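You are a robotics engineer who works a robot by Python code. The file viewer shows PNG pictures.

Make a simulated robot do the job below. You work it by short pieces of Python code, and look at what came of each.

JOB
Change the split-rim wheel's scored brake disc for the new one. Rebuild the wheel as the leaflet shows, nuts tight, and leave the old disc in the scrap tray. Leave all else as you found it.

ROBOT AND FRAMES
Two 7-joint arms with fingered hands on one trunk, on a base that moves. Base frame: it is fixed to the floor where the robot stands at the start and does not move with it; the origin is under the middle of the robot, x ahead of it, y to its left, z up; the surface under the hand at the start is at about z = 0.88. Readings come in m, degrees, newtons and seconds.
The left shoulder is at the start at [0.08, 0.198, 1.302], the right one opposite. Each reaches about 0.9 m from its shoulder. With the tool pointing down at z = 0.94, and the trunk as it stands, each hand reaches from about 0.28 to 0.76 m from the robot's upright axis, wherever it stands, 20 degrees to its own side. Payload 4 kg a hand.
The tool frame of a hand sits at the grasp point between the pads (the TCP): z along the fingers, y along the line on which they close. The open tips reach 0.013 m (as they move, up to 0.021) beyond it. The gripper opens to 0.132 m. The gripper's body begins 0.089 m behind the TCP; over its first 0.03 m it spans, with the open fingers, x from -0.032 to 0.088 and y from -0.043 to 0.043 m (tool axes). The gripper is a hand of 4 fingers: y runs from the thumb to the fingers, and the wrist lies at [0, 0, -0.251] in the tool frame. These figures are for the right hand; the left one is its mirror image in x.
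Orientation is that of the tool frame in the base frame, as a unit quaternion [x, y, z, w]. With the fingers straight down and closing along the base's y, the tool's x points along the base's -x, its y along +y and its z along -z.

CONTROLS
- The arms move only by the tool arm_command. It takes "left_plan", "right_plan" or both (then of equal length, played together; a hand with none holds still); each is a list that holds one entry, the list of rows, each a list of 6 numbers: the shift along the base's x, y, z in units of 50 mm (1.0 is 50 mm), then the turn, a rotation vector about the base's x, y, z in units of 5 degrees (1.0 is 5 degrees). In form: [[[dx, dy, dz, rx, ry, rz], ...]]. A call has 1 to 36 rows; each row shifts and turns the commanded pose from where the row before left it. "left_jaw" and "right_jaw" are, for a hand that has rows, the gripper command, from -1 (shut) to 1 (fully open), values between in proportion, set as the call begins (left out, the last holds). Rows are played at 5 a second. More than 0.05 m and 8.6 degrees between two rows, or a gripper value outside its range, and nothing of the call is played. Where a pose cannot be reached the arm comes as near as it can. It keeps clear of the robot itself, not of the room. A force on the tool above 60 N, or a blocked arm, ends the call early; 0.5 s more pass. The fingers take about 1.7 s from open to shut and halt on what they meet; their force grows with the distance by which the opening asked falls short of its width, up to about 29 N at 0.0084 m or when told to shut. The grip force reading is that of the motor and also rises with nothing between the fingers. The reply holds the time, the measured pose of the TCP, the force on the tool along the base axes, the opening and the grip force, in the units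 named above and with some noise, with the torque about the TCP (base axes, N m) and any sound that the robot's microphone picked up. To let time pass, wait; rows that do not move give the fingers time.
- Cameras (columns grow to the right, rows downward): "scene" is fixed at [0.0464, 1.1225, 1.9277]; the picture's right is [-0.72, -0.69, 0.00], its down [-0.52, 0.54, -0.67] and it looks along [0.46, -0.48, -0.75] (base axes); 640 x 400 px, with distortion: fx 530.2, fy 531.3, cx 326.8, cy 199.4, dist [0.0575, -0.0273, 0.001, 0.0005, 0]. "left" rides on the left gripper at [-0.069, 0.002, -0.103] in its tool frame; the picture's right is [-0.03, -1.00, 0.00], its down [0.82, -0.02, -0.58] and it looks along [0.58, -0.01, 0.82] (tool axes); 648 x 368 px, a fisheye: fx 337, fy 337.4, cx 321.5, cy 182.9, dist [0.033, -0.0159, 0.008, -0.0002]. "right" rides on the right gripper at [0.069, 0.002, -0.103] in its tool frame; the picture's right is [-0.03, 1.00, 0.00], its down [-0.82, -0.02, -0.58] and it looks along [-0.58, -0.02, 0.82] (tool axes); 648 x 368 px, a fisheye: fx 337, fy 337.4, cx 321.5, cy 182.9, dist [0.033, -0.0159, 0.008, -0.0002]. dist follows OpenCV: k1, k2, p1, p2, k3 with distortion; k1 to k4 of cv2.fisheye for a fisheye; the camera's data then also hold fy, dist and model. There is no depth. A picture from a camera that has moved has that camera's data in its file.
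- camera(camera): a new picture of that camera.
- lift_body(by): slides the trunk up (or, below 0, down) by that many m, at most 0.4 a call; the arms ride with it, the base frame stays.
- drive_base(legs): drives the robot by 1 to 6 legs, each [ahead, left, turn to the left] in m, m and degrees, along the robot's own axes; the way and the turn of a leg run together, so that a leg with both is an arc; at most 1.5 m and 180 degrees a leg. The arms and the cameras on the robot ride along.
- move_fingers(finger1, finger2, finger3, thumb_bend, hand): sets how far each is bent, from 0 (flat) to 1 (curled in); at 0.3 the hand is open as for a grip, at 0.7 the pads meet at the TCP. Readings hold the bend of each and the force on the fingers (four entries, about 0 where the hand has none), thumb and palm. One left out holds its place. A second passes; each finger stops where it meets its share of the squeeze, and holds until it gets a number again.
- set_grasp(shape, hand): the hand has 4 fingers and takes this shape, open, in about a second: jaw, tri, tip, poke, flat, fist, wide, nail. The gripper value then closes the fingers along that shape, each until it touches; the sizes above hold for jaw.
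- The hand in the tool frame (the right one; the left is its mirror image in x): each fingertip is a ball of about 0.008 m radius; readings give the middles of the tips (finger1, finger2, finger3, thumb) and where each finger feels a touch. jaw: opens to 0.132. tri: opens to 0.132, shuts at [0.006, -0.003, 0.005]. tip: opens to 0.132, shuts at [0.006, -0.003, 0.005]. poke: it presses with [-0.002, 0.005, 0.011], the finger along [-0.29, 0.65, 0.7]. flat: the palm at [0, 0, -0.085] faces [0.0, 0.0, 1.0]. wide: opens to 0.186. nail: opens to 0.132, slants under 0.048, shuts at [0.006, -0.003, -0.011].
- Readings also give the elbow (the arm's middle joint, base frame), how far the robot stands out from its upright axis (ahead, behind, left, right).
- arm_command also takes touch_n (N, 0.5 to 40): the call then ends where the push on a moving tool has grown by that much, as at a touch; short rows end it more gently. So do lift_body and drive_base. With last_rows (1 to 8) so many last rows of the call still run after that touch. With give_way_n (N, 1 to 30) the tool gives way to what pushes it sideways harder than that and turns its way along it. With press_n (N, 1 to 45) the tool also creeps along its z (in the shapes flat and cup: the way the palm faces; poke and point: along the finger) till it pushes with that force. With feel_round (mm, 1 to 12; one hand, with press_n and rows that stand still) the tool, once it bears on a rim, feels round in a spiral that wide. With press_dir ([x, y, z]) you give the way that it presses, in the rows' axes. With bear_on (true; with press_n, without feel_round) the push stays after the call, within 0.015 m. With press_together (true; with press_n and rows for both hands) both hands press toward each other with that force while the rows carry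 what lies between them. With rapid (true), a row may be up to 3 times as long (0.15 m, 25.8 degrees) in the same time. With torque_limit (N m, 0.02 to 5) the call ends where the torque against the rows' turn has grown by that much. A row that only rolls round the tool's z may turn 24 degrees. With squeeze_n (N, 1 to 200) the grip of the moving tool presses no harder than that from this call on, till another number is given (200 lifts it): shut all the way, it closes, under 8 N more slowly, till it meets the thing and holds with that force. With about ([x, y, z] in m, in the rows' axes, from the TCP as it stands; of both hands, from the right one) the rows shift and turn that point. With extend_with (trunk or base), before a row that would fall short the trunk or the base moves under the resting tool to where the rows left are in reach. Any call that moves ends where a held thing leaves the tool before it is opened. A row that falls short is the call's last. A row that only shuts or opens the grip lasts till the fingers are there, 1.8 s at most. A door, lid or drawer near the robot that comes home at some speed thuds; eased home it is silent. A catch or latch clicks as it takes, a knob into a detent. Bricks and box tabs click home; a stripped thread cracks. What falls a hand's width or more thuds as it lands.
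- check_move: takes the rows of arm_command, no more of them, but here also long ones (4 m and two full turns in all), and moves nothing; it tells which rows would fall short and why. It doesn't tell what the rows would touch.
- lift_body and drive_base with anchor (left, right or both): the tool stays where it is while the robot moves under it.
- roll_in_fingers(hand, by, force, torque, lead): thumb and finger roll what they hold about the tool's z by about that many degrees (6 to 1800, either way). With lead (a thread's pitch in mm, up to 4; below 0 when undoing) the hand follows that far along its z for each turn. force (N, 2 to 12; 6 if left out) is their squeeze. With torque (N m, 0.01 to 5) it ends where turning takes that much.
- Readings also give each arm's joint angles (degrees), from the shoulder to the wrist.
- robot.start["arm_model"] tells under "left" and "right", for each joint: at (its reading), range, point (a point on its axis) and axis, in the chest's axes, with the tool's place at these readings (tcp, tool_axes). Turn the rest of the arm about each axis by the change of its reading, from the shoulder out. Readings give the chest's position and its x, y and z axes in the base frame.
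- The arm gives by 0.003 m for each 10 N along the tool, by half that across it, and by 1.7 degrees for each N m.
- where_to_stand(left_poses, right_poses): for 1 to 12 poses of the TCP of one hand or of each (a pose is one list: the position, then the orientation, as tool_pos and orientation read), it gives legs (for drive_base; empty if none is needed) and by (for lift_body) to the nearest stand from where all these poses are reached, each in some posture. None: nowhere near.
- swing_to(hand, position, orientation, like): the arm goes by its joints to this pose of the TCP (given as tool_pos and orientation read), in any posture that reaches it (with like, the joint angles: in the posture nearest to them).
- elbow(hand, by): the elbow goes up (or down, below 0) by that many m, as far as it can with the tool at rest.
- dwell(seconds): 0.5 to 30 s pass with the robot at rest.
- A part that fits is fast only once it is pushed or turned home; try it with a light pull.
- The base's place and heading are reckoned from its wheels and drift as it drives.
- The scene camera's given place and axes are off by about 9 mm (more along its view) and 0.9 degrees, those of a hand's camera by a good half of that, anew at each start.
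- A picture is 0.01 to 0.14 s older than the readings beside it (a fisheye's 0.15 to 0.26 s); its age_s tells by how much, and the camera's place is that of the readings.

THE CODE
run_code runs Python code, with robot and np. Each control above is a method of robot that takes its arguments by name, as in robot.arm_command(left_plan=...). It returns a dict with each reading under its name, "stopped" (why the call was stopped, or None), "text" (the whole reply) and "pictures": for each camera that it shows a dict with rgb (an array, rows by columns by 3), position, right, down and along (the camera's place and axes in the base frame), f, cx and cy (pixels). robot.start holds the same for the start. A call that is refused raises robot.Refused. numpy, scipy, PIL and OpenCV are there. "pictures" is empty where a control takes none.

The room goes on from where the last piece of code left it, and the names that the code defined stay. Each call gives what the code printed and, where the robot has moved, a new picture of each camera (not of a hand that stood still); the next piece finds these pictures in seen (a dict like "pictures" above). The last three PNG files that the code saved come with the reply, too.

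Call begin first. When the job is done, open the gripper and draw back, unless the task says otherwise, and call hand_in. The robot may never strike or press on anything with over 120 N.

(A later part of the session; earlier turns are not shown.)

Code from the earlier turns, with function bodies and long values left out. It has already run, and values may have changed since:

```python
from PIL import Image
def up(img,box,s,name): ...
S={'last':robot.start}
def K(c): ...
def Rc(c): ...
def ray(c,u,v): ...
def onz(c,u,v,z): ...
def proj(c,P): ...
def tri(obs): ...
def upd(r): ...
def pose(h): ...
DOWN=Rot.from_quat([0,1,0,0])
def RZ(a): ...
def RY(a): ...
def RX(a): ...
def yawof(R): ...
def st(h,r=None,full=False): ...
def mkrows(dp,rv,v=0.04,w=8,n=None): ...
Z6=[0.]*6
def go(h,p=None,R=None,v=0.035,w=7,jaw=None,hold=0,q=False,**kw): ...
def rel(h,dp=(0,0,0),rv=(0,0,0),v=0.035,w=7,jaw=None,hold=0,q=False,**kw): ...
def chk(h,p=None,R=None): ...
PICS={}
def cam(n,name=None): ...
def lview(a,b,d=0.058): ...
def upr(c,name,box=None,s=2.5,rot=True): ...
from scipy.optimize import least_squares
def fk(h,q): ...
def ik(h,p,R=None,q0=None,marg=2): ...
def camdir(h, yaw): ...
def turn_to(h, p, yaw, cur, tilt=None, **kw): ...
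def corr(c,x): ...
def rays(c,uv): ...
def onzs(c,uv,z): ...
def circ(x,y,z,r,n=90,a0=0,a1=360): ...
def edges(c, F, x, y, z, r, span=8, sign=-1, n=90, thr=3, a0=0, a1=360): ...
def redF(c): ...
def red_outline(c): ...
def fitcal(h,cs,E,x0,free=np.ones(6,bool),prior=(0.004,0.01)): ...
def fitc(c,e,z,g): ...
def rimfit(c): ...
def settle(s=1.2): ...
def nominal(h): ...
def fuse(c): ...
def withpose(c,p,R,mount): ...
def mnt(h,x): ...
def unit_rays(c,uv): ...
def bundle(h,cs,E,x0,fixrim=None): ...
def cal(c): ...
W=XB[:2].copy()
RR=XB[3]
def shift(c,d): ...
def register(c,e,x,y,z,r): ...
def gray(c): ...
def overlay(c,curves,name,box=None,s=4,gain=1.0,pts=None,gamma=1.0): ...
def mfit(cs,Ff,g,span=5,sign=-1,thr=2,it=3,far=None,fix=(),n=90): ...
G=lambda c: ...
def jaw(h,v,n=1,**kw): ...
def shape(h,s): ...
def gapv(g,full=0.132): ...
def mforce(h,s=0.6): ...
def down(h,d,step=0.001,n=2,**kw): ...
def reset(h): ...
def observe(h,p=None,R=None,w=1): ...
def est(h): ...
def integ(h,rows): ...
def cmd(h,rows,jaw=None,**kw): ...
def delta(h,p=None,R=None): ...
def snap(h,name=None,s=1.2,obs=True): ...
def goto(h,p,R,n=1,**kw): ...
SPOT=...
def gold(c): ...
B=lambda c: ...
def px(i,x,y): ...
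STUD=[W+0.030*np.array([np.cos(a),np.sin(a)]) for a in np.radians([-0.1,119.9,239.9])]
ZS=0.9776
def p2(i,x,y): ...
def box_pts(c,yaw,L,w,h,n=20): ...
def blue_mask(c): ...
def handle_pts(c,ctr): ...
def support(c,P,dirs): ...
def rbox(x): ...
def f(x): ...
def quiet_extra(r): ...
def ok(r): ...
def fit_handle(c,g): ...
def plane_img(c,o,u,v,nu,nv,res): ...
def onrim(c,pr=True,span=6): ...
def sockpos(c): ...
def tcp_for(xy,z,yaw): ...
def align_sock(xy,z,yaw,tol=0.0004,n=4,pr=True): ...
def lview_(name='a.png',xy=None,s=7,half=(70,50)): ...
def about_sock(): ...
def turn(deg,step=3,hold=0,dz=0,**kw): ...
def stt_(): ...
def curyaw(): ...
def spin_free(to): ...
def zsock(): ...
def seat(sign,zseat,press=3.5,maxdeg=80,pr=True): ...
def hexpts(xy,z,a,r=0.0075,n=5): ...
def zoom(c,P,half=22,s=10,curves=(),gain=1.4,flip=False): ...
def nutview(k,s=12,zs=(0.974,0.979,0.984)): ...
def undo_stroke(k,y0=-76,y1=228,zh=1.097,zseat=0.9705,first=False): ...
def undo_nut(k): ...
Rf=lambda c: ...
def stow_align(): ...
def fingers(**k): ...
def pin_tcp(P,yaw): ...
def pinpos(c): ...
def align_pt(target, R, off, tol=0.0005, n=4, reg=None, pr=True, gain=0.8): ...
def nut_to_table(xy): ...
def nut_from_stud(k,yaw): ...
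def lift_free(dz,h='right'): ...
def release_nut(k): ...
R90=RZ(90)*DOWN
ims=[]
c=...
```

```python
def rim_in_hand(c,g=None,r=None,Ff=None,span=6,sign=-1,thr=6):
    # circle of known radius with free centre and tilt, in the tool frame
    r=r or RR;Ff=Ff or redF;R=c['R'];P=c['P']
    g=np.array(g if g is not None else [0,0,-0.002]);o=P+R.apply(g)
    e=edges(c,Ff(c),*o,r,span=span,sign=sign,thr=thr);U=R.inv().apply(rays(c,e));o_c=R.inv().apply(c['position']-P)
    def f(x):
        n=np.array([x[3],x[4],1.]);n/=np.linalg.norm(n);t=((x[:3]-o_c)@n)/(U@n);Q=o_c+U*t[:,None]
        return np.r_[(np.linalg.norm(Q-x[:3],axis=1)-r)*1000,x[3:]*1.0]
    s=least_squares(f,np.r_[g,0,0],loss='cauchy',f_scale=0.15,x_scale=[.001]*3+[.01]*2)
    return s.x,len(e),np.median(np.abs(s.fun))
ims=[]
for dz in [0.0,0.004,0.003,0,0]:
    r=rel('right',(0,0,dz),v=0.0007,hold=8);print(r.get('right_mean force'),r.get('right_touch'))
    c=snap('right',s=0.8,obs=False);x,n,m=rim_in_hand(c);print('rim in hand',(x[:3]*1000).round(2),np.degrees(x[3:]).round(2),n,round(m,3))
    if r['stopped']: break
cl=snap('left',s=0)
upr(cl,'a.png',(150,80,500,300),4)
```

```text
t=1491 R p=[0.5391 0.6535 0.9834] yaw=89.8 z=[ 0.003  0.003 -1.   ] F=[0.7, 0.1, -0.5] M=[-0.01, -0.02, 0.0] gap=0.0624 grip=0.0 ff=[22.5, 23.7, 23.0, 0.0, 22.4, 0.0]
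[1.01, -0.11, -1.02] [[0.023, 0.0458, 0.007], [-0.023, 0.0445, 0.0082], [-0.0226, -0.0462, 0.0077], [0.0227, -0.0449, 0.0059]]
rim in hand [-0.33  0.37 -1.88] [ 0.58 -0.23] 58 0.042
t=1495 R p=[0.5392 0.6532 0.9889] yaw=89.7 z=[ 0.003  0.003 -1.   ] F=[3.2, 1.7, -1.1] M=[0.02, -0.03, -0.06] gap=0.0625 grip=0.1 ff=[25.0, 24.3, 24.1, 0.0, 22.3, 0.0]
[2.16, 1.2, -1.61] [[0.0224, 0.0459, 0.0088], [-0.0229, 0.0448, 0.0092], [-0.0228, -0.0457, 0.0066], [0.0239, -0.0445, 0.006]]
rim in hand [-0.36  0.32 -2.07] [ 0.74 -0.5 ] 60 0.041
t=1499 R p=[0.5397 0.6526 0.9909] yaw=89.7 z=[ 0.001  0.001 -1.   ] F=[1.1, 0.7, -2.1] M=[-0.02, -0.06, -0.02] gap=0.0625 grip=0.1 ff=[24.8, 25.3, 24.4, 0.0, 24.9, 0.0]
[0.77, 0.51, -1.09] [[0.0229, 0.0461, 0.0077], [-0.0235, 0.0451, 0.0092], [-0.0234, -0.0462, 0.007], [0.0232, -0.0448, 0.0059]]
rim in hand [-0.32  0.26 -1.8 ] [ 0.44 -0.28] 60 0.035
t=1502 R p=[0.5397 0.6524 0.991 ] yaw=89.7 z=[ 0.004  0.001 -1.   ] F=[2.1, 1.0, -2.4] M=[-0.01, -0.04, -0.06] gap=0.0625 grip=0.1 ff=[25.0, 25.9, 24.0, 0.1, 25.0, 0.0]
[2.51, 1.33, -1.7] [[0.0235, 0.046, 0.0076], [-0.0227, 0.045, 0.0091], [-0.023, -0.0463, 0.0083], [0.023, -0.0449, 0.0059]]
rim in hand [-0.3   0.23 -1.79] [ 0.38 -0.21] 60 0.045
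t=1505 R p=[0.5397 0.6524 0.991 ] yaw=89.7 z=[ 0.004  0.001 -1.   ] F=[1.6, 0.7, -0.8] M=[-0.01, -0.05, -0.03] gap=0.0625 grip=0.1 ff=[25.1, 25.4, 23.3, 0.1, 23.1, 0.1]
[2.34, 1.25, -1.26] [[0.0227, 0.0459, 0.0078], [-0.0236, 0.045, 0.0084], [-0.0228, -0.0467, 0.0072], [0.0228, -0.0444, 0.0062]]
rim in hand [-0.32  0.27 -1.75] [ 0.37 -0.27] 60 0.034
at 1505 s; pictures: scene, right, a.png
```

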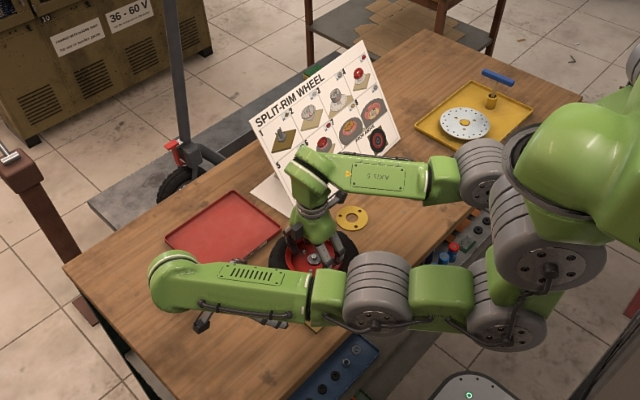

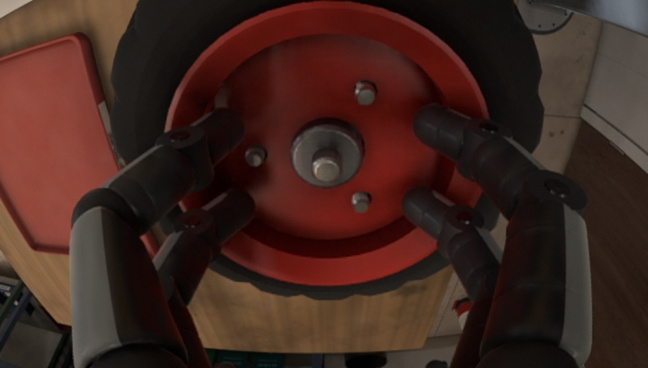

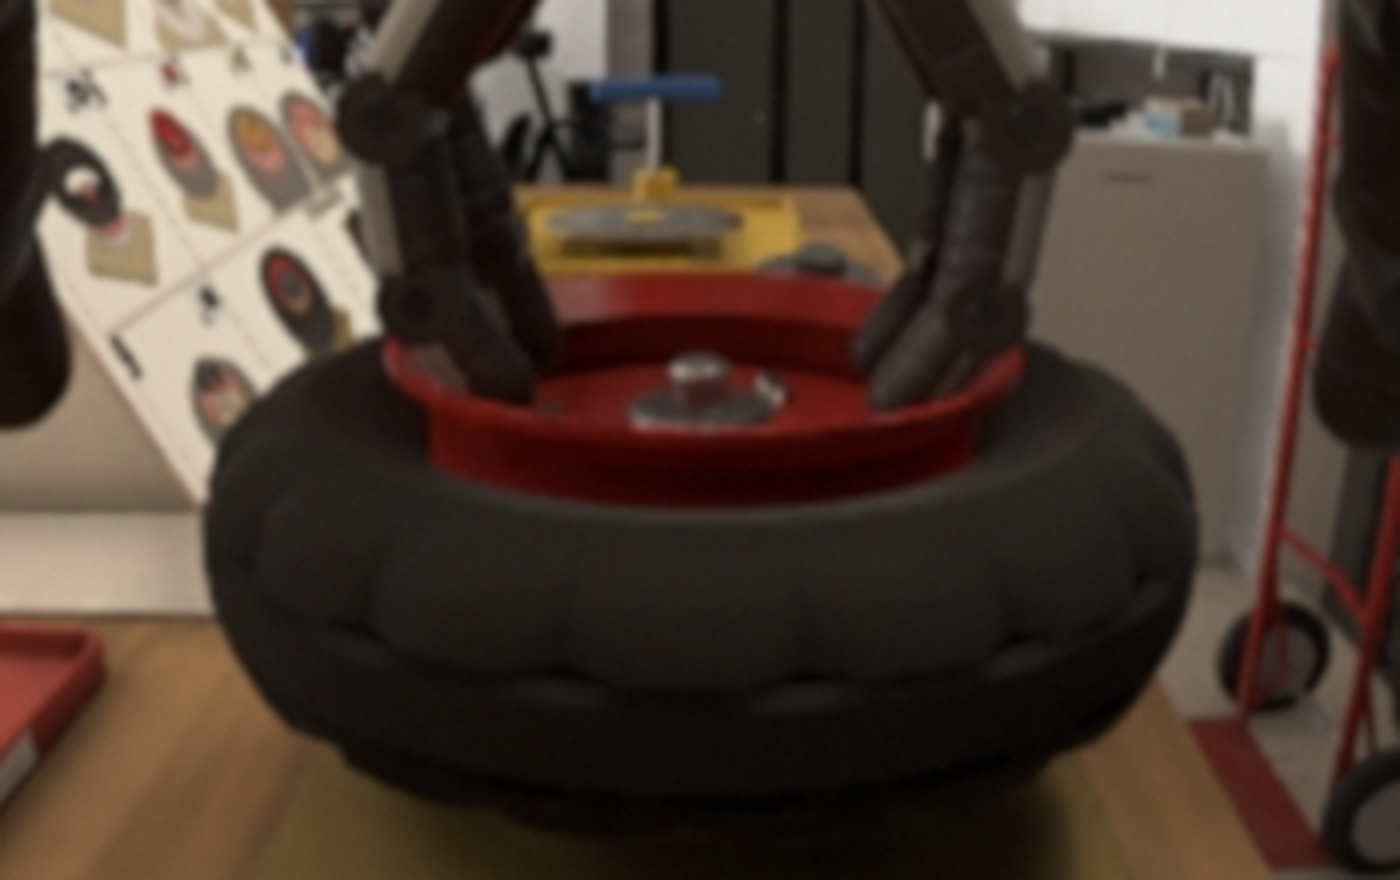

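```python
ok(rel('right',(0,0,0.012),v=0.001,hold=1));ok(rel('right',(0,0,0.016),v=0.002,hold=1))
c=snap('right','rimUheld',s=0.8,obs=False);x,n,m=rim_in_hand(c);print('rim in hand',(x[:3]*1000).round(2),np.degrees(x[3:]).round(2),c['F'],c['P'])
if abs(x[2]+0.0018)>0.0007: raise RuntimeError('rim crept')
ok(go('right',[*SPOT['rimU'],1.017],R90,v=0.008,q=True))
ok(go('right',[*SPOT['rimU'],0.918],R90,v=0.006,q=True))
r=down('right',0.022,0.0007,2.5)
c=snap('right',obs=False);x,n,m=rim_in_hand(c);print('rim in hand',(x[:3]*1000).round(2),np.degrees(x[3:]).round(2),c['F'],c['P'])
```

```text
t=1508 R p=[0.5376 0.6532 1.0051] yaw=89.8 z=[ 0.001  0.001 -1.   ] F=[1.6, 0.1, -1.7] M=[-0.01, 0.01, -0.02] gap=0.0625 grip=0.1 ff=[24.3, 24.9, 25.3, 0.0, 24.6, 0.1]
t=1510 R p=[0.5379 0.6522 1.0202] yaw=89.8 z=[ 0.001  0.001 -1.   ] F=[-0.6, 0.0, -0.8] M=[0.0, -0.01, -0.02] gap=0.0625 grip=0.0 ff=[24.3, 24.8, 25.3, 0.1, 24.7, 0.1]
rim in hand [-0.38  0.46 -1.83] [ 0.53 -0.69] [ 0.13 -0.11 -1.49] [0.5387 0.6522 1.02  ]
   > stopped in row 28 (right hand): the force on the tool changed by as much as was asked; the commanded pose now lies on the row's line, as far along as the tool got
t=1527 R p=[0.4779 0.4607 0.9026] yaw=90.3 z=[-0.006 -0.    -1.   ] F=[1.3, -0.3, -0.9] M=[0.02, -0.01, -0.01] gap=0.0624 grip=0.0 ff=[24.6, 25.0, 23.6, 0.0, 24.3, 0.0] STOP=stopped in row 28 (right hand): the force on the tool changed by as much as was asked; the commanded pose now lies on the row's line, as far along as the tool got
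rim in hand [-0.38  0.3  -1.51] [ 0.28 -0.32] [0.28 0.62 1.06] [0.478  0.4609 0.9022]
at 1528 s; pictures: scene, right
```

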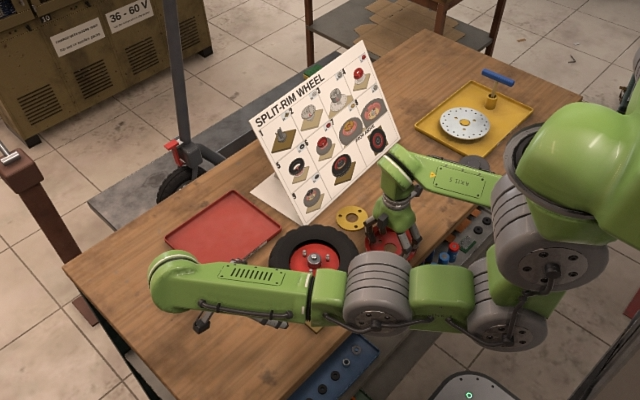

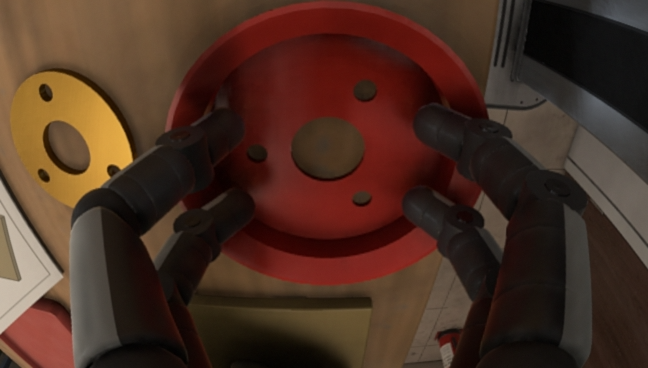

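```python
r=cmd('right',[Z6]*6,jaw=gapv(0.045));st('right');lift_free(0.03);ok(rel('right',(0,0,0.02),q=True));c=snap('right','rimUdown')
ok(rel('right',(0,0,0.09),jaw=1,q=True))
TV=[]
for yaw,off,z in [(90,0.02,1.04),(0,0.02,1.04),(-60,0.02,1.04),(0,0.06,1.04),(90,0.06,1.04),(180,0.02,1.04)]:
    d=camdir('right',yaw);ok(go('right',[*(W+d*off),z],RZ(yaw)*DOWN,q=True));TV.append(snap('right'))
ok(go('right',[0.52,0.60,1.05],R90,q=True))
cl=snap('left',s=0)
ims=[overlay(TV[i],[],None,(160,0,490,260),2.8,gain=1.6) for i in (0,1,3,4)]
Image.fromarray(np.vstack([np.hstack(ims[:2]),np.hstack(ims[2:])])).save('a.png')
overlay(PICS['rimUdown'],[],'b.png',(160,0,490,260),3,gain=1.5);
```

```text
t=1530 R p=[0.477  0.4593 0.9029] yaw=90.3 z=[-0.003 -0.003 -1.   ] F=[0.5, -1.1, -1.1] M=[0.01, 0.04, -0.01] gap=0.0439 grip=0.1 ff=[0.1, 0.0, 0.0, 0.0, 0.0, 0.0]
at 1562 s; pictures: scene, right, a.png, b.png
```

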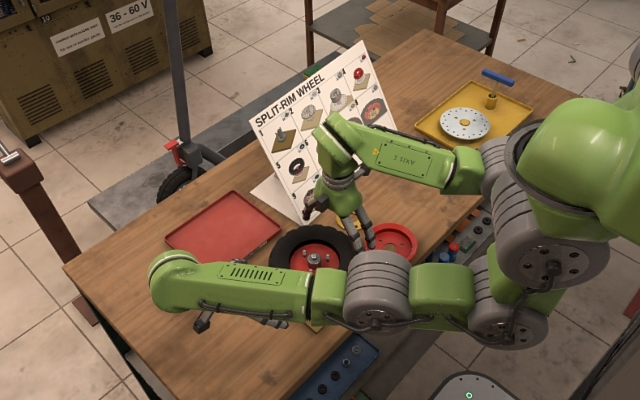

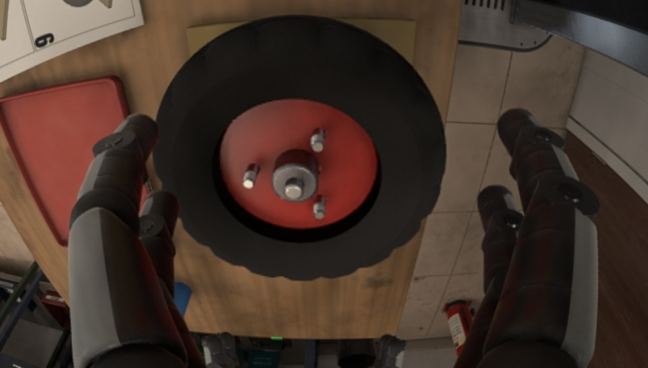

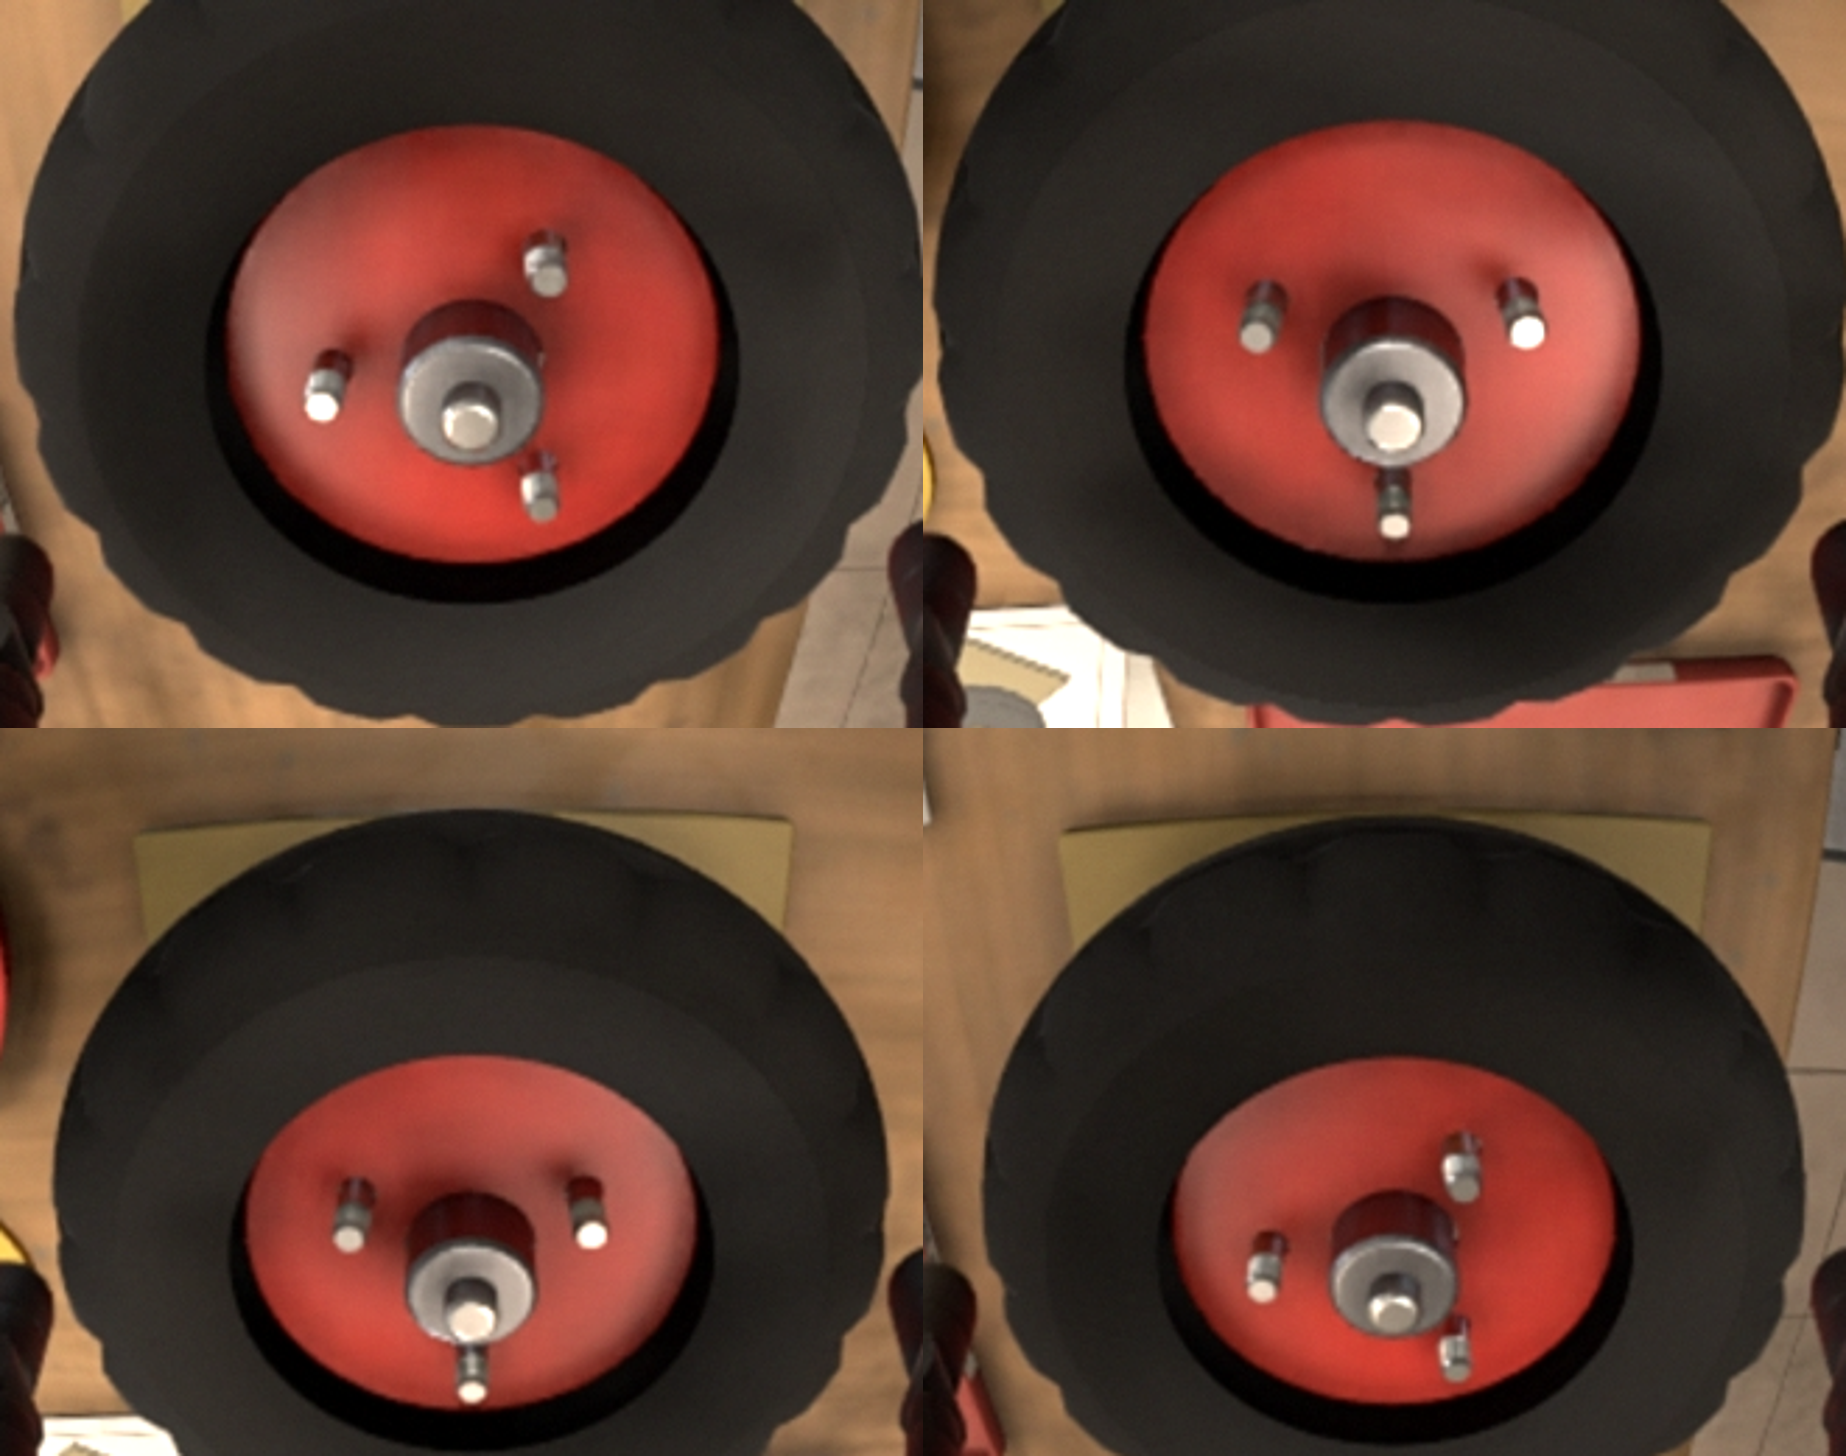

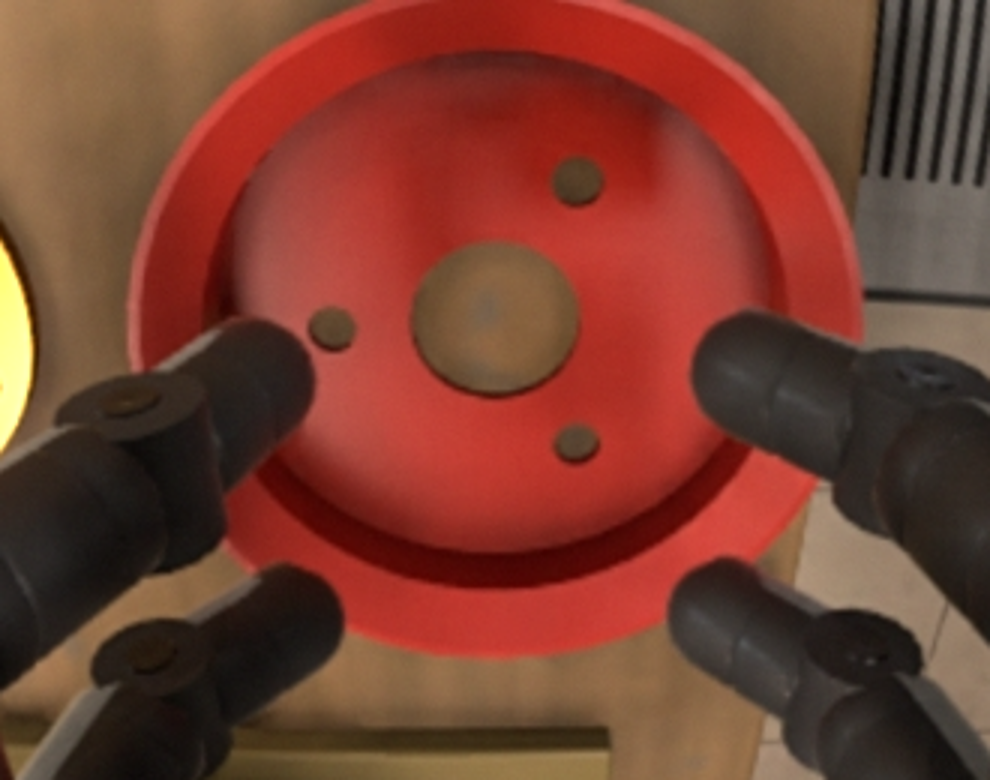

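```python
def grey_vs_red(c): a=c['rgb'].astype(float);return a[...,2]+a[...,1]-0.6*a[...,0]
lr=mfit(TV,redF,[*W,0.961,0.053],span=5,far=(-70,70),thr=6);print('lower rim top (far side)',lr)
be=mfit(TV,G,[*W,0.975,0.054],span=5,sign=1,far=(-90,90),thr=1.5);print('bore edge far',be)
be2=mfit(TV,redF,[*W,0.975,0.054],span=5,far=(130,230),thr=6);print('bore edge near',be2)
po=mfit(TV,grey_vs_red,[*W,0.978,0.0135],span=4,far=(-80,80),thr=4,n=40);print('post',po)
print(mfit(TV,grey_vs_red,[*W,0.9869,0.0045],span=3,thr=4,n=24))
ims=[overlay(TV[i],[circ(*lr[0]),circ(*be[0]),circ(*po[0],30)]+[circ(*s_,ZS,0.003,12) for s_ in STUD],None,(200,20,450,240),3.6,gain=1.6) for i in (0,3)]
Image.fromarray(np.hstack(ims)).save('a.png')
ok(go('right',[0.55,0.30,1.05],DOWN,q=True))
```

```text
lower rim top (far side) (array([0.5401, 0.6524, 0.9585, 0.0545]), 0.321, 536)
bore edge far (array([0.5401, 0.6524, 0.9737, 0.0552]), 0.289, 540)
bore edge near (array([0.5401, 0.6526, 0.971 , 0.054 ]), 0.265, 534)
post (array([0.5405, 0.6524, 0.9776, 0.0139]), 0.283, 218)
(array([0.5409, 0.6521, 0.9868, 0.005 ]), 0.44, 138)
at 1565 s; pictures: scene, right, a.png
```

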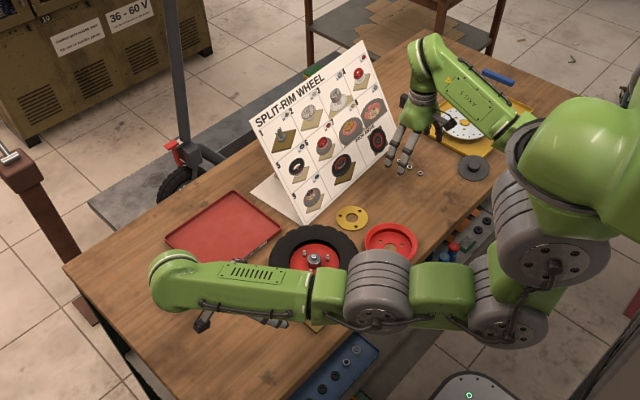

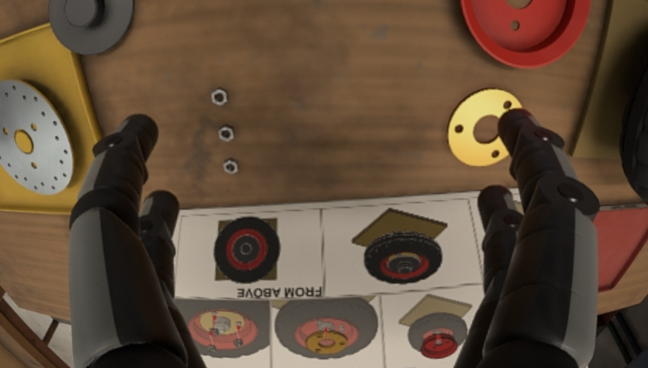

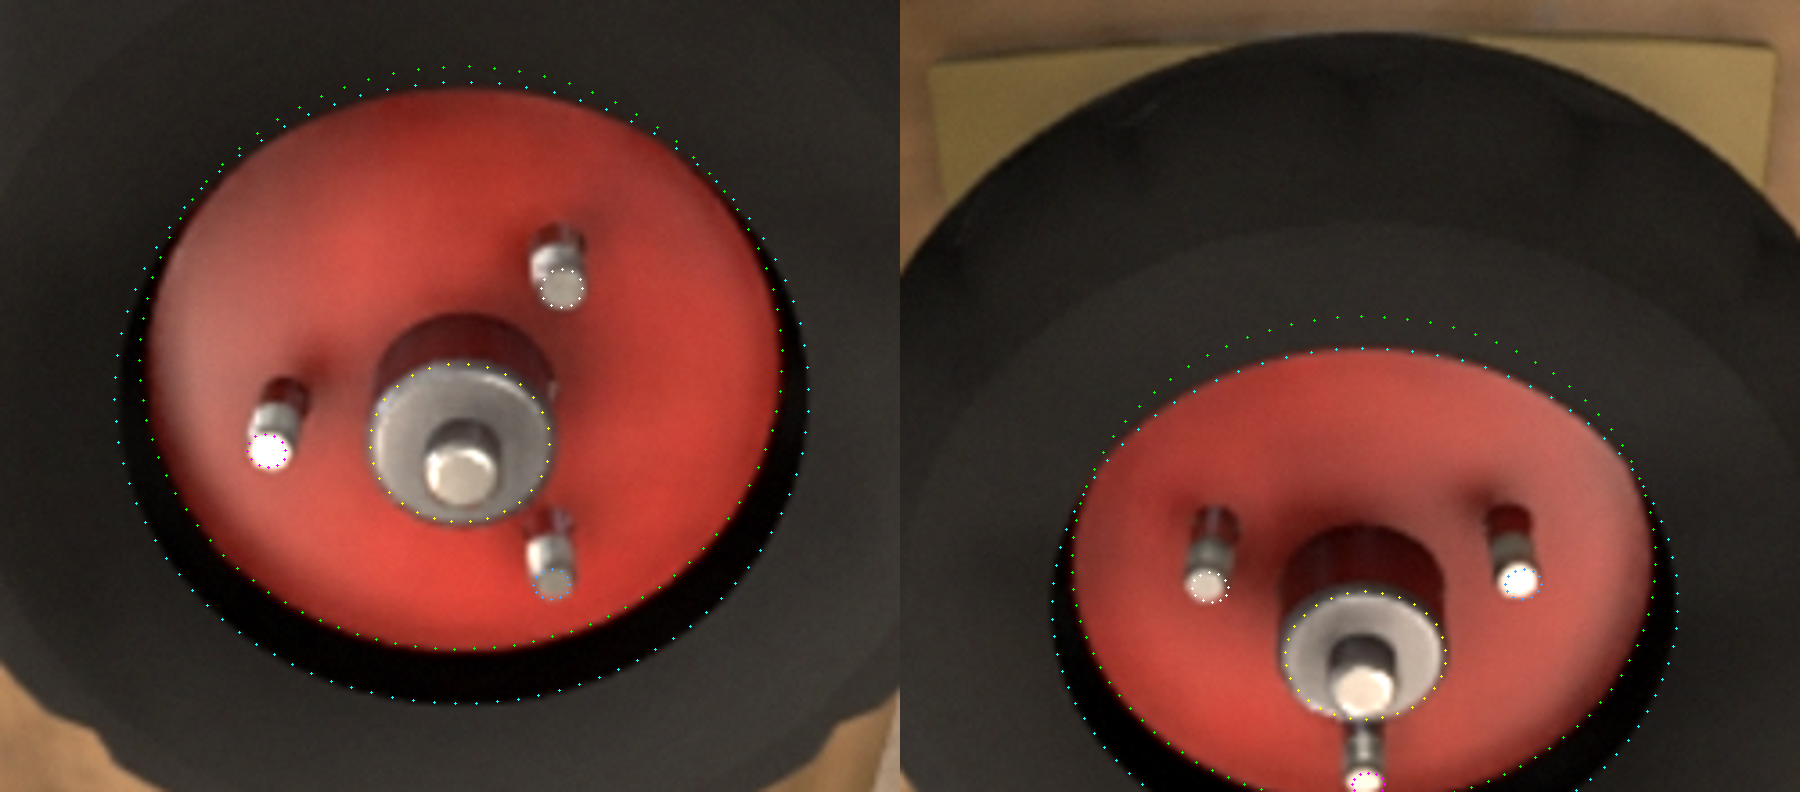

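```python
WL=np.array([0.5397,0.6523]);DL=np.array([-0.0008,-0.0004,0.001])
reset('left')
ok(go('left',[0.541,0.80,1.05],R90,q=True))
ok(go('left',[*WL,1.04],R90,jaw=gapv(0.056),q=True))
ok(goto('left',[*WL,1.0],R90,v=0.008))
def align_l(xy,n=3,tol=0.0007):
    for i in range(n):
        c=snap('left',s=1.0);e=np.array(xy)-c['P'][:2];print('  err',(e*1000).round(2),c['P'][2].round(4),c['R'].as_matrix()[:,2])
        if np.linalg.norm(e)<tol or i==n-1:break
        ok(rel('left',[*(e*0.7),0],q=True))
    return c
c=align_l(WL)
r=down('left',c['P'][2]-0.9785,0.001,2)
for g in [0.064,0.068,0.071,0.074]:
    r=cmd('left',[Z6]*5,jaw=gapv(g));st('left');print(r['left_mean force'],r.get('left_touch'))
    if min(np.array(r['left_finger forces'])[[0,1,2,4]])>8: break
r=settle(3);st('left');print(r['left_mean force'],r.get('left_touch'))
```

```text
t=1572 L p=[0.5391 0.6542 1.001 ] yaw=90.0 z=[-0.003  0.    -1.   ] F=[-0.3, -0.4, -0.8] M=[-0.01, 0.0, 0.0] gap=0.0562 grip=0.0 ff=[0.0, 0.0, 0.0, 0.0, 0.0, 0.0]
  err [ 0.55 -0.98] 1.0013 [-0.0021 -0.0001 -1.    ]
  err [-0.29 -1.1 ] 1.0008 [-0.0027  0.0002 -1.    ]
  err [ 0.63 -0.65] 1.0022 [-0.0031  0.0001 -1.    ]
t=1581 L p=[0.5405 0.652  0.9779] yaw=90.0 z=[-0.003  0.    -1.   ] F=[0.3, 0.3, 0.9] M=[-0.01, 0.02, -0.02] gap=0.0562 grip=0.0 ff=[0.0, 0.0, 0.1, 0.0, 0.1, 0.0]
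t=1582 L p=[0.5402 0.6518 0.9777] yaw=90.0 z=[-0.003  0.    -1.   ] F=[-1.1, 0.0, -0.9] M=[-0.02, 0.01, -0.02] gap=0.0637 grip=0.0 ff=[0.1, 0.0, 0.0, 0.0, 0.0, 0.0]
[-0.03, -0.13, -0.11] None
t=1584 L p=[0.5402 0.6518 0.9782] yaw=90.0 z=[-0.003  0.    -1.   ] F=[0.1, -0.4, 2.6] M=[0.0, -0.01, -0.01] gap=0.0664 grip=0.0 ff=[2.1, 1.5, 2.9, 0.1, 0.1, 0.0]
[0.24, 0.22, 0.96] [[-0.0201, 0.051, 0.0031], [0.0215, 0.0511, 0.0026], [0.0215, -0.051, 0.0036], None]
t=1587 L p=[0.5398 0.6526 0.9773] yaw=90.0 z=[-0.004  0.001 -1.   ] F=[-0.6, -0.3, 2.5] M=[0.02, 0.08, -0.02] gap=0.0681 grip=0.0 ff=[8.3, 7.4, 9.7, 0.1, 6.1, 0.1]
[0.14, 0.38, 2.32] [[-0.021, 0.0517, 0.0031], [0.0206, 0.0508, 0.0026], [0.0219, -0.0509, 0.003], [-0.0224, -0.0504, 0.0062]]
t=1590 L p=[0.5399 0.6525 0.9774] yaw=90.0 z=[-0.006 -0.006 -1.   ] F=[-0.1, -0.2, 2.5] M=[-0.13, 0.12, -0.02] gap=0.0693 grip=0.0 ff=[16.4, 15.2, 21.1, 0.0, 14.7, 0.0]
[-0.58, 0.6, 2.64] [[-0.0209, 0.0509, 0.0035], [0.0211, 0.0506, 0.0037], [0.021, -0.0507, 0.0028], [-0.023, -0.0501, 0.0059]]
t=1592 L p=[0.5401 0.6524 0.9774] yaw=90.0 z=[-0.004 -0.004 -1.   ] F=[0.9, 0.2, 2.5] M=[-0.15, 0.1, 0.01] gap=0.0758 grip=0.1 ff=[20.5, 19.7, 23.4, 0.0, 19.4, 0.1]
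[0.45, 0.46, 2.81] [[-0.0204, 0.0508, 0.0032], [0.0204, 0.0514, 0.0038], [0.0206, -0.0514, 0.003], [-0.0229, -0.0504, 0.0059]]
at 1593 s; pictures: scene, left
```

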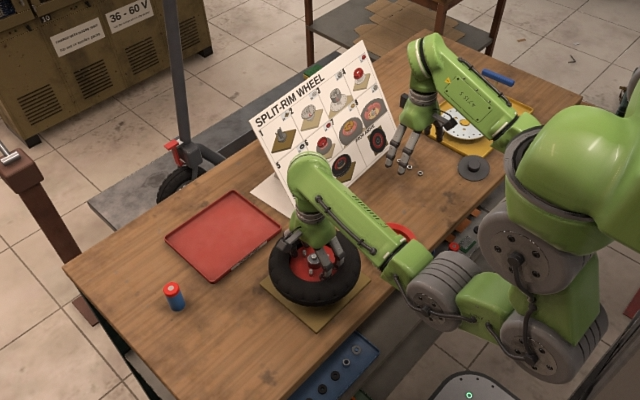

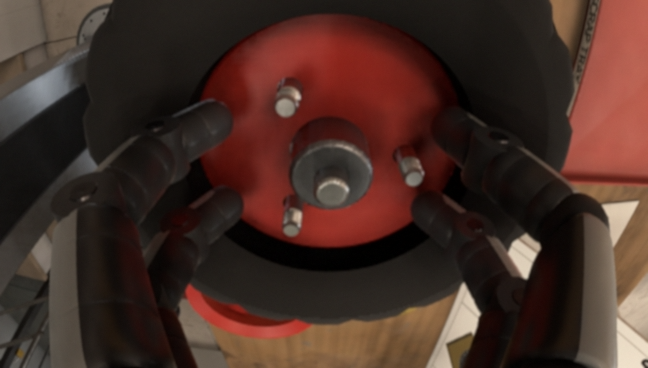

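```python
def tyre_in_hand(c,g=(0,0,0.004)):
    R=c['R'];P=c['P'];o=P+R.apply(g);a=np.degrees(np.arctan2(o[1]-c['position'][1],o[0]-c['position'][0]))
    e1=edges(c,G(c),*o,0.0547,span=6,sign=1,thr=1.5,a0=a-28,a1=a+28,n=30)
    e2=edges(c,redF(c),*o,0.0547,span=6,sign=-1,thr=4,a0=a+130,a1=a+230,n=40)
    e=np.vstack([e1,e2]);U=R.inv().apply(rays(c,e));o_c=R.inv().apply(c['position']-P)
    def f(x):
        Q=o_c+U*((x[2]-o_c[2])/U[:,2])[:,None];return (np.hypot(Q[:,0]-x[0],Q[:,1]-x[1])-0.0547)*1000
    s=least_squares(f,np.array(g,float),loss='cauchy',f_scale=0.2,x_scale=.001);return s.x,len(e1),len(e2),round(float(np.median(np.abs(s.fun))),3)
c=snap('left',s=0);print(tyre_in_hand(c))
for dz in [0.003,0.003,0.003,0,0]:
    r=rel('left',(0,0,dz),v=0.0007,hold=6);print(r.get('left_mean force'),r.get('left_touch'))
    c=snap('left',s=0.8,obs=False);print('   ',tyre_in_hand(c))
    if r['stopped']: break
```

```text
(array([0.0005, 0.0001, 0.0034]), 30, 35, 0.156)
t=1595 L p=[0.5394 0.6518 0.9807] yaw=89.8 z=[ 0.001  0.001 -1.   ] F=[-0.5, -0.7, -1.0] M=[0.04, -0.1, -0.05] gap=0.0696 grip=0.0 ff=[3.3, 3.2, 3.7, 0.0, 4.9, 0.0]
[-0.53, -0.28, -0.65] [[-0.0228, 0.0501, 0.0078], [0.0233, 0.0498, 0.008], [0.0225, -0.0504, 0.0078], [-0.023, -0.0498, 0.0065]]
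    (array([ 0.0003, -0.0003,  0.0072]), 30, 34, 0.194)
t=1599 L p=[0.5391 0.6528 0.9814] yaw=90.0 z=[-0.001 -0.001 -1.   ] F=[-0.6, 0.0, -4.7] M=[0.02, -0.06, 0.03] gap=0.0709 grip=0.1 ff=[10.6, 11.0, 9.1, 0.0, 9.8, 0.0]
[0.28, -0.07, -5.53] [[-0.0228, 0.0506, 0.009], [0.0233, 0.0498, 0.008], [0.023, -0.0508, 0.0074], [-0.0232, -0.0502, 0.0075]]
    (array([0.0003, 0.0009, 0.0069]), 30, 33, 0.139)
t=1602 L p=[0.5406 0.6526 0.9844] yaw=90.0 z=[-0.001 -0.001 -1.   ] F=[-0.2, 0.7, -6.4] M=[0.01, -0.01, -0.03] gap=0.0762 grip=0.0 ff=[16.1, 16.6, 17.9, 0.0, 12.8, 0.0]
[-0.07, 0.02, -6.06] [[-0.0222, 0.0508, 0.0075], [0.0235, 0.0511, 0.0082], [0.0227, -0.0489, 0.0092], [-0.0229, -0.0492, 0.0082]]
    (array([-0.0002,  0.0013,  0.0065]), 27, 33, 0.182)
t=1605 L p=[0.5406 0.6526 0.9844] yaw=90.0 z=[-0.001 -0.001 -1.   ] F=[0.2, 0.2, -5.7] M=[-0.01, -0.01, 0.01] gap=0.0764 grip=0.0 ff=[18.6, 20.0, 22.0, 0.0, 14.6, 0.0]
[0.16, 0.06, -6.16] [[-0.0228, 0.0508, 0.0078], [0.0225, 0.0507, 0.008], [0.0232, -0.0484, 0.0088], [-0.0229, -0.0498, 0.0082]]
    (array([-0.0002,  0.0014,  0.0065]), 27, 32, 0.151)
t=1607 L p=[0.5406 0.6526 0.9844] yaw=90.0 z=[-0.001 -0.001 -1.   ] F=[-0.7, 0.6, -6.4] M=[0.01, 0.0, 0.01] gap=0.0772 grip=0.0 ff=[20.3, 20.7, 22.7, 0.1, 16.3, 0.1]
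[0.13, 0.07, -6.05] [[-0.0235, 0.0506, 0.0073], [0.0236, 0.051, 0.0071], [0.0233, -0.0486, 0.0088], [-0.0232, -0.0493, 0.0078]]
    (array([-0.0002,  0.0015,  0.0064]), 26, 32, 0.152)
at 1608 s; pictures: scene, left
```

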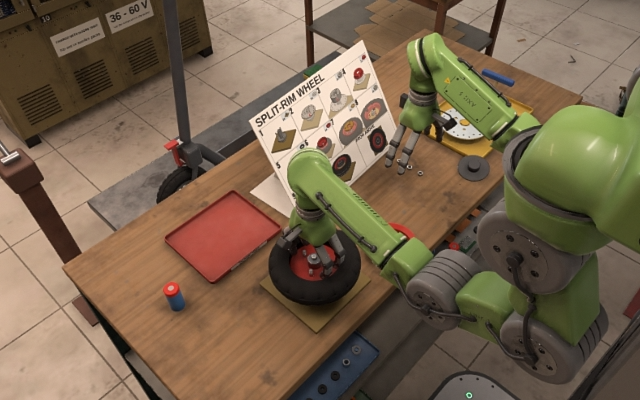

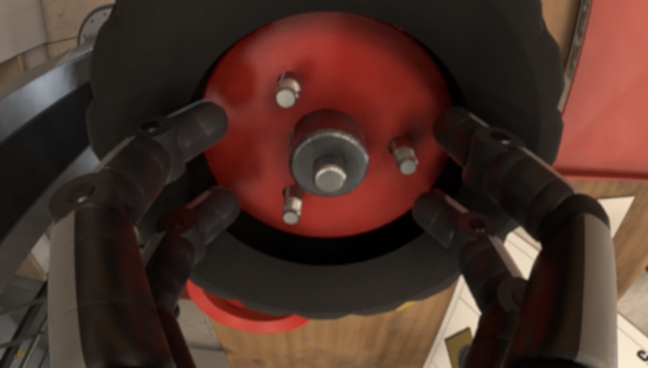

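```python
for dz in [0,0.005,0,0]:
    r=rel('left',(0,0,dz),v=0.001,hold=12);print(r.get('left_mean force'),r.get('left_touch'))
    c=snap('left',s=1.0,obs=False);print('   ',tyre_in_hand(c,(0,0.001,0.0065)),c['tips'].tolist())
    if r['stopped']: break
```

```text
t=1611 L p=[0.5406 0.6526 0.9844] yaw=90.0 z=[-0.001 -0.001 -1.   ] F=[0.0, 0.2, -6.2] M=[-0.04, -0.01, -0.02] gap=0.0777 grip=0.0 ff=[20.5, 20.7, 22.3, 0.1, 16.9, 0.0]
[0.09, 0.01, -6.01] [[-0.0224, 0.0512, 0.0079], [0.023, 0.0509, 0.0081], [0.0222, -0.0485, 0.0099], [-0.0228, -0.0485, 0.0079]]
    (array([-0.0002,  0.0018,  0.0063]), 30, 34, 0.139) [[-0.0173, 0.0437, 0.0049], [0.018, 0.0446, 0.0045], [0.0179, -0.0415, 0.005], [-0.0173, -0.0424, 0.0048]]
t=1615 L p=[0.5413 0.6534 0.9897] yaw=90.0 z=[-0.001 -0.001 -1.   ] F=[0.3, 0.1, -5.5] M=[0.01, 0.02, -0.04] gap=0.0777 grip=0.1 ff=[19.6, 20.7, 24.0, 0.0, 20.8, 0.0]
[-0.05, 0.01, -6.15] [[-0.0224, 0.0511, 0.0082], [0.0233, 0.0504, 0.0076], [0.0232, -0.049, 0.009], [-0.0226, -0.049, 0.0098]]
    (array([-0.0003,  0.0024,  0.0054]), 30, 31, 0.126) [[-0.0173, 0.0437, 0.0049], [0.018, 0.0446, 0.0045], [0.0179, -0.0415, 0.005], [-0.0185, -0.0427, 0.0041]]
t=1619 L p=[0.5412 0.6533 0.9896] yaw=90.0 z=[-0.001 -0.001 -1.   ] F=[-0.8, -0.2, -6.5] M=[0.03, -0.03, -0.02] gap=0.0774 grip=0.0 ff=[20.0, 18.9, 25.1, 0.0, 16.8, 0.0]
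[0.11, -0.24, -6.13] [[-0.023, 0.0511, 0.0071], [0.0234, 0.0502, 0.0071], [0.0234, -0.0476, 0.0079], [-0.0238, -0.0491, 0.0088]]
    (array([-0.0002,  0.0024,  0.0057]), 30, 31, 0.162) [[-0.0173, 0.0437, 0.0049], [0.018, 0.0446, 0.0045], [0.0179, -0.0415, 0.005], [-0.0175, -0.0428, 0.0048]]
t=1623 L p=[0.5412 0.6533 0.9896] yaw=90.0 z=[-0.001 -0.001 -1.   ] F=[-0.9, -0.2, -6.1] M=[0.02, 0.02, -0.02] gap=0.0775 grip=0.0 ff=[19.8, 19.5, 25.3, 0.1, 19.2, 0.0]
[-0.14, -0.09, -6.15] [[-0.0236, 0.0507, 0.0072], [0.0227, 0.0511, 0.0077], [0.023, -0.0484, 0.0083], [-0.0235, -0.0489, 0.0092]]
    (array([-0.0001,  0.0025,  0.0057]), 30, 31, 0.138) [[-0.0173, 0.0437, 0.0049], [0.018, 0.0446, 0.0045], [0.0179, -0.0415, 0.005], [-0.0175, -0.0428, 0.0048]]
at 1624 s; pictures: scene, left
```

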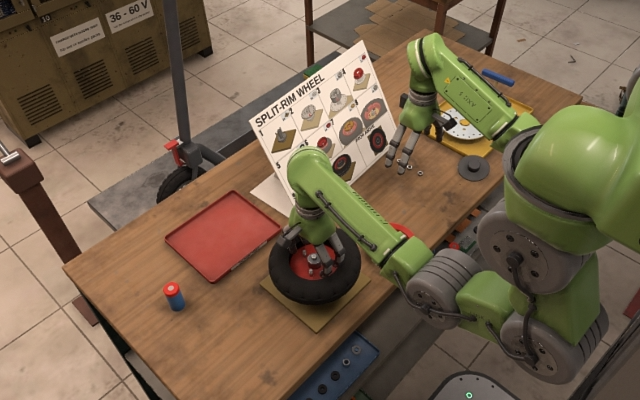

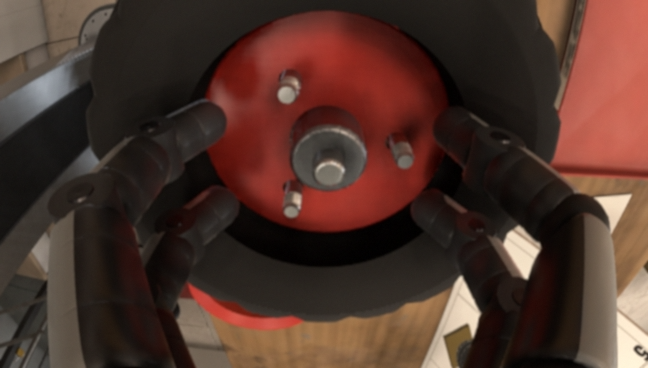

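```python
SPOT['tyre']=np.array([0.535,0.885])
ok(rel('left',(0,0,0.022),v=0.0015,hold=2));print(S['last'].get('left_mean force'))
ok(rel('left',(0,0,0.036),v=0.003,hold=2));print(S['last'].get('left_mean force'),S['last'].get('left_touch'))
if S['last']['left_mean force'][2]>-5: raise RuntimeError('lost')
ok(go('left',[*SPOT['tyre'],1.046],R90,v=0.007,q=True))
ok(go('left',[*SPOT['tyre'],0.940],R90,v=0.005,q=True));st('left')
r=down('left',0.025,0.0007,6)
c=snap('left','tyredown',obs=False);print(c['P'],c['F'])
```

```text
t=1627 L p=[0.5407 0.6518 1.0138] yaw=90.0 z=[ 0.003  0.    -1.   ] F=[-0.2, -0.1, -0.3] M=[0.03, 0.02, 0.01] gap=0.0744 grip=0.0 ff=[0.0, 0.0, 0.0, 0.1, 0.0, 0.1]
[0.11, 0.0, -0.04]
t=1630 L p=[0.5393 0.6521 1.0494] yaw=89.8 z=[ 0.003 -0.    -1.   ] F=[-0.8, 0.3, 0.3] M=[-0.02, 0.02, -0.01] gap=0.0744 grip=0.1 ff=[0.1, 0.0, 0.1, 0.0, 0.1, 0.1]
[-0.34, 0.51, -0.06] None
Traceback (most recent call last):
  File "code76", line 5, in <module>
    if S['last']['left_mean force'][2]>-5: raise RuntimeError('lost')
                                           ^^^^^^^^^^^^^^^^^^^^^^^^^^
RuntimeError: lost
at 1630 s; pictures: scene, left
```

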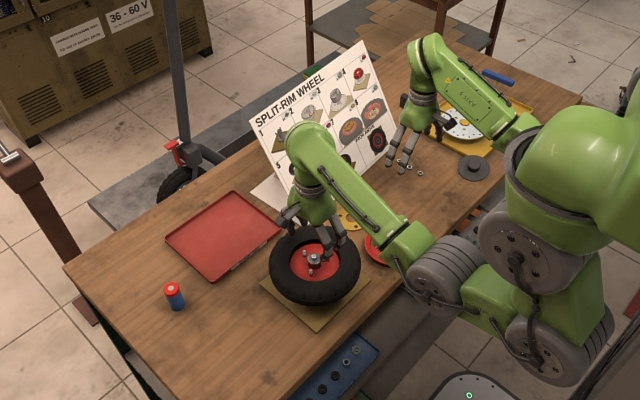

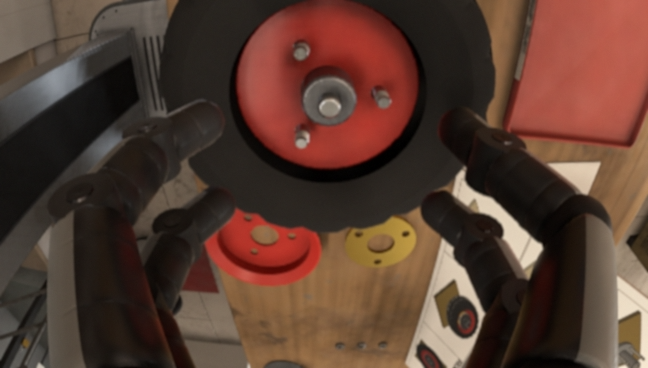

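```python
def tyre_pose(ctr,ang,zin,tilt=12):
    # left hand pinching the tyre section in direction ang; zin = height of the inner tips' centres
    R=RZ(ang)*RY(tilt)*R90;u=np.array([np.cos(np.radians(ang)),np.sin(np.radians(ang)),0])
    mid=np.array([*ctr,zin-0.0322*np.tan(np.radians(tilt))])+u*0.0753
    return mid-R.apply([0,0,0.005]),R
p,R=tyre_pose(WL,0,0.9705+0.001);print(p);chk('left',p,R)
ok(go('left',p+[0,0,0.07],R,jaw=gapv(0.066),q=True))
ok(goto('left',p+[0,0,0.035],R))
c=snap('left');t=c['P']+c['R'].apply(c['tips']);print(t-[*WL,0])
overlay(c,[circ(*WL,0.9745,0.0547),circ(*WL,0.961,0.101),t],'a.png',(60,0,600,330),2.4,gain=1.5)
r=down('left',0.039,0.001,2)
c=snap('left',obs=False);t=c['P']+c['R'].apply(c['tips']);print(t-[*WL,0],c['F'])
```

```text
[0.616  0.6523 0.9695]
every row is in reach
left fingertips at the last pose, as now bent (base frame): [[0.571, 0.67, 0.974], [0.57, 0.634, 0.975], [0.66, 0.634, 0.956], [0.66, 0.67, 0.956]]
t=1633 L p=[0.6166 0.6524 1.0055] yaw=89.8 z=[-0.205 -0.003 -0.979] F=[0.0, 0.4, 0.0] M=[0.0, 0.01, 0.0] gap=0.0656 grip=0.0 ff=[0.0, 0.1, 0.0, 0.1, 0.0, 0.0]
[[ 0.0345  0.0174  1.0093]
 [ 0.0366 -0.0166  1.0094]
 [ 0.1145 -0.0174  0.9926]
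 [ 0.1153  0.0182  0.9925]]
t=1643 L p=[0.6169 0.6523 0.9674] yaw=89.8 z=[-0.205 -0.003 -0.979] F=[0.0, 0.1, -0.8] M=[-0.01, -0.02, 0.02] gap=0.0656 grip=0.0 ff=[0.0, 0.1, 0.1, 0.0, 0.0, 0.0]
[[ 0.035   0.0165  0.9708]
 [ 0.0371 -0.0175  0.9709]
 [ 0.1151 -0.0183  0.9541]
 [ 0.1158  0.0173  0.954 ]] [0.2  0.19 0.06]
at 1644 s; pictures: scene, left, a.png
```

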